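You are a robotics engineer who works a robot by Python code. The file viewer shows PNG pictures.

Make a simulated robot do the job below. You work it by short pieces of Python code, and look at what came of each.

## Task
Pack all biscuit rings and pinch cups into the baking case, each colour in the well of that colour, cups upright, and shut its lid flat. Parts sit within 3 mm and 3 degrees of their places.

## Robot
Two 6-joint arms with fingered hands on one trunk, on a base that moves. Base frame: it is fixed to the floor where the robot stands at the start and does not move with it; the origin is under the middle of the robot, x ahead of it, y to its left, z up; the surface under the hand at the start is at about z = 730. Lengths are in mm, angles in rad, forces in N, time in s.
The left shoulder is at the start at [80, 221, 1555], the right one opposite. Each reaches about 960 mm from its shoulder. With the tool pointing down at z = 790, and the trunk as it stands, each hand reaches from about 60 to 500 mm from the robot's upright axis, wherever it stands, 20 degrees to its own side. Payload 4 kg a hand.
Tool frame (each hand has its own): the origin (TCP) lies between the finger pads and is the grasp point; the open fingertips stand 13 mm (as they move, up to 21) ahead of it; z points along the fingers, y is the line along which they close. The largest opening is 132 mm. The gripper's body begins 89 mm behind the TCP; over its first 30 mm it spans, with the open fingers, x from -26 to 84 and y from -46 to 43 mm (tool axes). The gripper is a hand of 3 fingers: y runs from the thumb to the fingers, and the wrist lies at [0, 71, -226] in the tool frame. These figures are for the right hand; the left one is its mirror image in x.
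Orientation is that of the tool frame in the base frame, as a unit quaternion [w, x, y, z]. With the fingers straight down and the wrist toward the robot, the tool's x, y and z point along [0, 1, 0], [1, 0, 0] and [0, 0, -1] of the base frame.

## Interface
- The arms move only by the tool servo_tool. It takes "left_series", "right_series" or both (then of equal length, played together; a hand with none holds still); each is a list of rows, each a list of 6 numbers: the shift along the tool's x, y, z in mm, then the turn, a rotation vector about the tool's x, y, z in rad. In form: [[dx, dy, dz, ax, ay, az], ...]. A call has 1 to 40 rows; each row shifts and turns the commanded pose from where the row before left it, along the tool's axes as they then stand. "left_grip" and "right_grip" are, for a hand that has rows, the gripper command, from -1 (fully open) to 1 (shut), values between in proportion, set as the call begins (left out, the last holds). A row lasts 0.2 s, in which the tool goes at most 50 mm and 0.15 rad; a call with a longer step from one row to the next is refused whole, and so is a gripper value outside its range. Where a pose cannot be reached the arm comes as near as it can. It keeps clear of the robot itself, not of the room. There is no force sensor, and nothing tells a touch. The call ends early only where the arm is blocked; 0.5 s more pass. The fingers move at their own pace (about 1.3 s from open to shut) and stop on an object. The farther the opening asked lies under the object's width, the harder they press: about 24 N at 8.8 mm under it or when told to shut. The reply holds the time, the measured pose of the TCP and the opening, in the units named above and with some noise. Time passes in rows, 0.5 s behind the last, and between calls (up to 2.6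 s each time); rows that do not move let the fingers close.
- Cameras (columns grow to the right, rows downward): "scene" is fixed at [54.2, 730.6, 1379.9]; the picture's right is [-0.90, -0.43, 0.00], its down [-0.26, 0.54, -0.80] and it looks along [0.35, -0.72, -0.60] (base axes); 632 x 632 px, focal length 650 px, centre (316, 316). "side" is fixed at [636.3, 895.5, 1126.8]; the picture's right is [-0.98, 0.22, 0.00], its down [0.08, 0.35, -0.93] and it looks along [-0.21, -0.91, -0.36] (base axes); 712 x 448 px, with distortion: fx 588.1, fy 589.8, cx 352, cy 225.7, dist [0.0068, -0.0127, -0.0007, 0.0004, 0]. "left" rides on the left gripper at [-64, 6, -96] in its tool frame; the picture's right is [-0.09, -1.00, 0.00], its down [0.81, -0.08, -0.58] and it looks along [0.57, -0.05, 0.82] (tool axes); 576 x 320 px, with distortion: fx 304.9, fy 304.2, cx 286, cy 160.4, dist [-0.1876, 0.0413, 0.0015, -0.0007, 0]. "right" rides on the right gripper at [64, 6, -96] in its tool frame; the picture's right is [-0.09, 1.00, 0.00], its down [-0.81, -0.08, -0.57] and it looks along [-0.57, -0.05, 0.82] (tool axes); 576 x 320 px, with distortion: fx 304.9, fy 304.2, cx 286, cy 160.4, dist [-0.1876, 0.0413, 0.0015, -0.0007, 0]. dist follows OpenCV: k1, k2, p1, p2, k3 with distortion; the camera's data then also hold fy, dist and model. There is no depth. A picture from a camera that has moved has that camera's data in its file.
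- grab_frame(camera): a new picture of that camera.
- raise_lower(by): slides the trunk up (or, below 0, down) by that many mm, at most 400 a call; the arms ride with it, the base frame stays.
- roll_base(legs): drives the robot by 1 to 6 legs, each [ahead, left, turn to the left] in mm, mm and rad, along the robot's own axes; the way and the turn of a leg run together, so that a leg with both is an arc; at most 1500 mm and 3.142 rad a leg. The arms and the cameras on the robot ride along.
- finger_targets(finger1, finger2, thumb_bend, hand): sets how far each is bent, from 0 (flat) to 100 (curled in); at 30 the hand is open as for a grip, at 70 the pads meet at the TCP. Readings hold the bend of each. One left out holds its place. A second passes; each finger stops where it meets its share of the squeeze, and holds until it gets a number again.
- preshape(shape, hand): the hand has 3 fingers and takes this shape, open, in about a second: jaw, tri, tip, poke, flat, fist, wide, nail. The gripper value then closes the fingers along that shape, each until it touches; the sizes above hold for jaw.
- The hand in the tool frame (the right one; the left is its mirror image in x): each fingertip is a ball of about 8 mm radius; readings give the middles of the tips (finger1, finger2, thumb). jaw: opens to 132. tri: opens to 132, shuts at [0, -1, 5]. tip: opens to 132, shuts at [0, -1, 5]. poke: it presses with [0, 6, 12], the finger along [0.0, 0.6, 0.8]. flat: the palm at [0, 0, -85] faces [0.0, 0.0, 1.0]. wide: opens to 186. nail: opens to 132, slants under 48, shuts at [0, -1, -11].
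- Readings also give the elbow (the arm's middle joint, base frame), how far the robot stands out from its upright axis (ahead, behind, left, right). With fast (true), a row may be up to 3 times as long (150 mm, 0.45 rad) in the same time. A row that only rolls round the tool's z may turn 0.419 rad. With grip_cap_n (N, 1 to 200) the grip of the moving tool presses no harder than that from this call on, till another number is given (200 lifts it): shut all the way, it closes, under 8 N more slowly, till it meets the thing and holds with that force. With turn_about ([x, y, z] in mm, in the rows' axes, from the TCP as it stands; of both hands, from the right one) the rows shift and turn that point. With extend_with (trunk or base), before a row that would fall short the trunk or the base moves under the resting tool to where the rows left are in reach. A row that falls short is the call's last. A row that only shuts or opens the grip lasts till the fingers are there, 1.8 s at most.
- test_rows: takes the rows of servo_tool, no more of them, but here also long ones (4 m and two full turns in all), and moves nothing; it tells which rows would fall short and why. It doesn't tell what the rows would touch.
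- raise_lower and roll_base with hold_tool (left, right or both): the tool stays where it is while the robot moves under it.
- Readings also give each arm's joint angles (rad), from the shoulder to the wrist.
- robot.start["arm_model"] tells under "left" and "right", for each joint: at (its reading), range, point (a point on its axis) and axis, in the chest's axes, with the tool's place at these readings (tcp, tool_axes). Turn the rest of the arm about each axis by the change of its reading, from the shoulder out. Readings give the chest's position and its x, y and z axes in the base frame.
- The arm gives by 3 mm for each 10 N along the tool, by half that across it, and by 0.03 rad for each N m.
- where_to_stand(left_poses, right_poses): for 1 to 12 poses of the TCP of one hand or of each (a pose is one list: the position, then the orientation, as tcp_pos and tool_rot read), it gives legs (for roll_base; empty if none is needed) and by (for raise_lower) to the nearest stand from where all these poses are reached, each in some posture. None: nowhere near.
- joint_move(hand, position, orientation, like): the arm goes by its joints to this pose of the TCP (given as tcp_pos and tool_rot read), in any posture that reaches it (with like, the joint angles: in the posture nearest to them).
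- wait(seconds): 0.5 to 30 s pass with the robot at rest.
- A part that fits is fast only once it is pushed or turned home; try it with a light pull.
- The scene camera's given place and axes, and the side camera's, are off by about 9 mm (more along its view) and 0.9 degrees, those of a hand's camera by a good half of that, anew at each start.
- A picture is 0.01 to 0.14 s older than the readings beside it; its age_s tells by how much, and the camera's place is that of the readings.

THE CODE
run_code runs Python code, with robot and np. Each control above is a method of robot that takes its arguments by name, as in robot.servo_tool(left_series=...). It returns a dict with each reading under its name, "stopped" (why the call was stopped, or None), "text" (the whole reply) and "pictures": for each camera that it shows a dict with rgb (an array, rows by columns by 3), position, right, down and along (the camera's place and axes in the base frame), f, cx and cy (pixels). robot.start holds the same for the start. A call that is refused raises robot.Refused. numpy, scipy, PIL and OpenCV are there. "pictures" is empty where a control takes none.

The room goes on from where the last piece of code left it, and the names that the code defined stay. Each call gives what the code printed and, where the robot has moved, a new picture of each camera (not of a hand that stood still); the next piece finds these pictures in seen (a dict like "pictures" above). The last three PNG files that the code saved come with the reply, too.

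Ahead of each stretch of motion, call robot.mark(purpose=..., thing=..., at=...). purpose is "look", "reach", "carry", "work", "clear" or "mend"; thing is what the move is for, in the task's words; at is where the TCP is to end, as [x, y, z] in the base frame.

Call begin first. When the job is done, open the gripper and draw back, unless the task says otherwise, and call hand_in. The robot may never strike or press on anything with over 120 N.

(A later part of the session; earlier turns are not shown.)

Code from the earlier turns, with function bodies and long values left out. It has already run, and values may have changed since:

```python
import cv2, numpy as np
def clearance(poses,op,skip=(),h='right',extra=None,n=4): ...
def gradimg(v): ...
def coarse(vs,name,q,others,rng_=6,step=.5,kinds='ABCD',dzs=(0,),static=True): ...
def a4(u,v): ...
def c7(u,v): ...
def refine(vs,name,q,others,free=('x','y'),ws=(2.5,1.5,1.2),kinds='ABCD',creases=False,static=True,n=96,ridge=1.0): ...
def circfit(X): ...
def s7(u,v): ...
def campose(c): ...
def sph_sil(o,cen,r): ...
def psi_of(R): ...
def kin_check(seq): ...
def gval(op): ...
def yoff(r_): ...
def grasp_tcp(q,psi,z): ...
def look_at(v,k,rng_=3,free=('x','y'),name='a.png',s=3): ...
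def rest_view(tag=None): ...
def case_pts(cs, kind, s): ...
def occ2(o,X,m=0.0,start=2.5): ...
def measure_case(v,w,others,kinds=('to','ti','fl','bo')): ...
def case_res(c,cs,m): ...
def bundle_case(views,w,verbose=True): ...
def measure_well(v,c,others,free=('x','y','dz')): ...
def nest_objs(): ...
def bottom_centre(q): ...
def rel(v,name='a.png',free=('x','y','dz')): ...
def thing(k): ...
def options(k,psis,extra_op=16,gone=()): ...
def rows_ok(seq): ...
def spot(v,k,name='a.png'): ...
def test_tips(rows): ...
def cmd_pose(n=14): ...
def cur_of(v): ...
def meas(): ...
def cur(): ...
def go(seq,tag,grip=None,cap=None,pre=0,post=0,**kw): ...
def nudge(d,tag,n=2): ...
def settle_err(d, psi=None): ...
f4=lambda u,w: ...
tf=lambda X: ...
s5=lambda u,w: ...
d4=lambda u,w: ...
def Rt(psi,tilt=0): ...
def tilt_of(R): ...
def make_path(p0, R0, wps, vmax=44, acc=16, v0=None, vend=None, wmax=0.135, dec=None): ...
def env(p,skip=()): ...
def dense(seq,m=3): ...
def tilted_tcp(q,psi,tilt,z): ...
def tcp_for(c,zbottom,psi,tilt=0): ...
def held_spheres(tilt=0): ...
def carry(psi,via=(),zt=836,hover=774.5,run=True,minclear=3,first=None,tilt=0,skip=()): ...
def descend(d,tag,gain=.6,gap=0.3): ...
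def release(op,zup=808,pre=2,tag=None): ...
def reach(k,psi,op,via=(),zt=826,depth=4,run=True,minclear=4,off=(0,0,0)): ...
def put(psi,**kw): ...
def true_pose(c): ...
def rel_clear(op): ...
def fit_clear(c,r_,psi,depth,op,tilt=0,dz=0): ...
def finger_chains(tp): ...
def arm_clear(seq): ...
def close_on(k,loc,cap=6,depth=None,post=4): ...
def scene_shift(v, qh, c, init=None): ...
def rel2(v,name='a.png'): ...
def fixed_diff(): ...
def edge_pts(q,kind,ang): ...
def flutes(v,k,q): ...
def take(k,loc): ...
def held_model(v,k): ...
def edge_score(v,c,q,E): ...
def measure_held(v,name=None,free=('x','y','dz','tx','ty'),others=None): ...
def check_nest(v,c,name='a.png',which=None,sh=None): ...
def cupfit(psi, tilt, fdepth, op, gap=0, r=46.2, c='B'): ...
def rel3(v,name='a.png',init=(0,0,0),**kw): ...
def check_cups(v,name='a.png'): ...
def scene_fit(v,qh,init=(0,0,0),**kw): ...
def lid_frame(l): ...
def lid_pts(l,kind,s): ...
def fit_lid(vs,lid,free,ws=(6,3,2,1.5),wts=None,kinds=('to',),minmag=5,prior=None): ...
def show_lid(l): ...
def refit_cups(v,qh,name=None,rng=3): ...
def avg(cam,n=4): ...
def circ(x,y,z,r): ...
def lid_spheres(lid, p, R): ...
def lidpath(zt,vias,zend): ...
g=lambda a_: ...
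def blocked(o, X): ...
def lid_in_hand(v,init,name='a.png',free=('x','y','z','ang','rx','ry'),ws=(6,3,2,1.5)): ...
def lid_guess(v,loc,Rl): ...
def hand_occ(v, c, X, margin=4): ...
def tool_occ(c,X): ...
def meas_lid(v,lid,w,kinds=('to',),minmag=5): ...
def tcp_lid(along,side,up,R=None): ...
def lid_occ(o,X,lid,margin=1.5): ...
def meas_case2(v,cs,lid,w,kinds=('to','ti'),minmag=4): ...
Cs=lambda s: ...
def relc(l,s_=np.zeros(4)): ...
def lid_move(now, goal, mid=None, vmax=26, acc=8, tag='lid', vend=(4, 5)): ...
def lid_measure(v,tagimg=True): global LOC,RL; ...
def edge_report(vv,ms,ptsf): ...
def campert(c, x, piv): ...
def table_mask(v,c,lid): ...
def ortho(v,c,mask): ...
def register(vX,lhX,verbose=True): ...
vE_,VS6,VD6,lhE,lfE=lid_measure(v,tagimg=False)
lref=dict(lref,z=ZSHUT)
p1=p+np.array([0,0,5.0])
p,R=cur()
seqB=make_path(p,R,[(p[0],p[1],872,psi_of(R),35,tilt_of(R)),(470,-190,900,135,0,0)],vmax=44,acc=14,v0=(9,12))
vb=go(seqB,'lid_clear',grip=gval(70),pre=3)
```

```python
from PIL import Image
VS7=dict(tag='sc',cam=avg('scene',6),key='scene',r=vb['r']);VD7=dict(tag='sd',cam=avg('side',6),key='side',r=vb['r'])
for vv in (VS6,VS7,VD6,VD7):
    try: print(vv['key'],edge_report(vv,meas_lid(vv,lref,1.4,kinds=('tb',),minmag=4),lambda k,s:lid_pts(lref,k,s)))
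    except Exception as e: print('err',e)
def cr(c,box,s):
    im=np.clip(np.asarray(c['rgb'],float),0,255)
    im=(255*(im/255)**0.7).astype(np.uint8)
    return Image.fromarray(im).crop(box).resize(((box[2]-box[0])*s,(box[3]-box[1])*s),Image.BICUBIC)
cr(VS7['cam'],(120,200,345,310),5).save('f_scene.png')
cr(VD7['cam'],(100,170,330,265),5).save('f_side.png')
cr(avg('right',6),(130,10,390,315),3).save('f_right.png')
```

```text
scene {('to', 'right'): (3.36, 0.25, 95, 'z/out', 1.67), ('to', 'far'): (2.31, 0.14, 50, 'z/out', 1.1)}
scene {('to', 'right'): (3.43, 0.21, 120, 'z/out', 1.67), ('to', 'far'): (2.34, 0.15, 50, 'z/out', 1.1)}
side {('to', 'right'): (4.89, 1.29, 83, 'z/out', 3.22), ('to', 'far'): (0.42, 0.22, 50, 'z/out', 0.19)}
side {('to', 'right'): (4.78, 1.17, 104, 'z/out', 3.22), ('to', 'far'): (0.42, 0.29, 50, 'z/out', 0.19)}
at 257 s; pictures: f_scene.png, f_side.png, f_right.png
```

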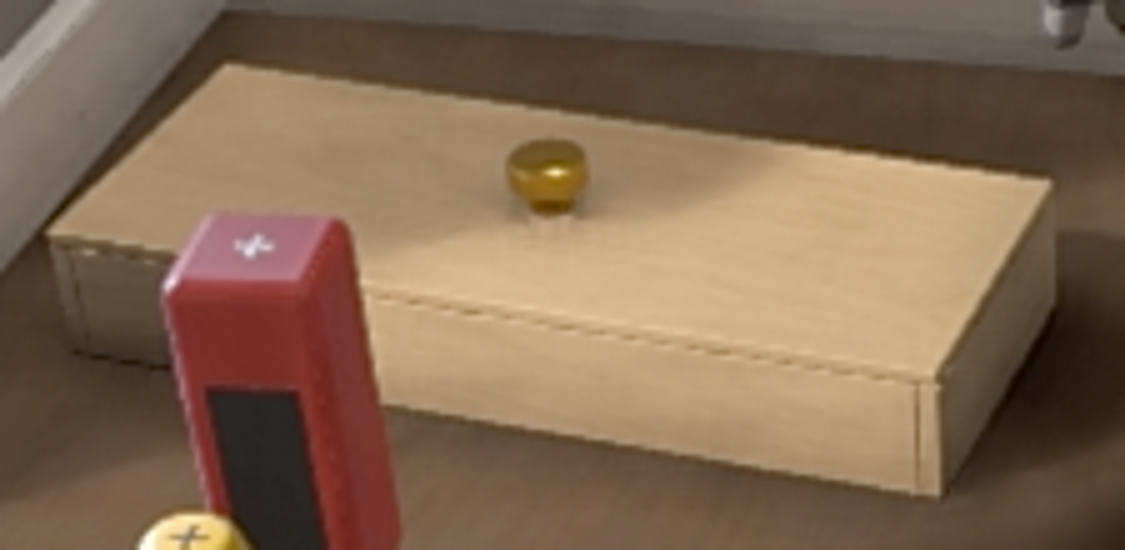

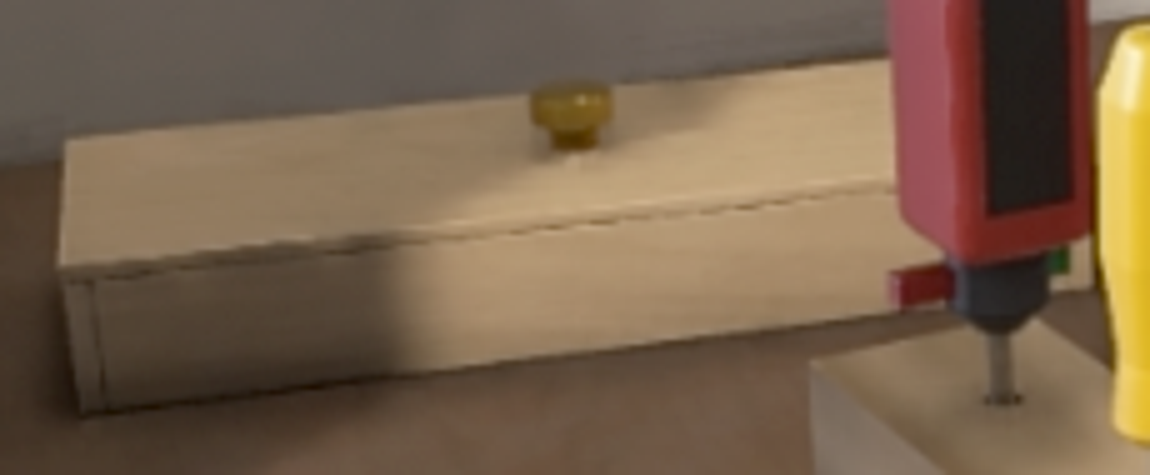

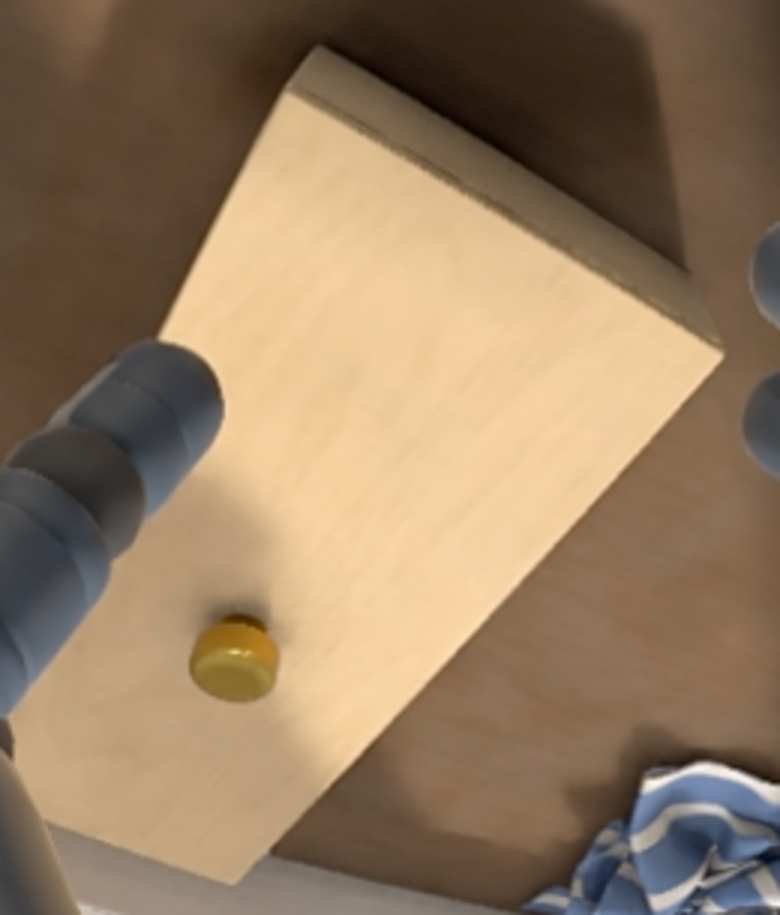

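Request:
hand_in()

```text
Handed in.
```

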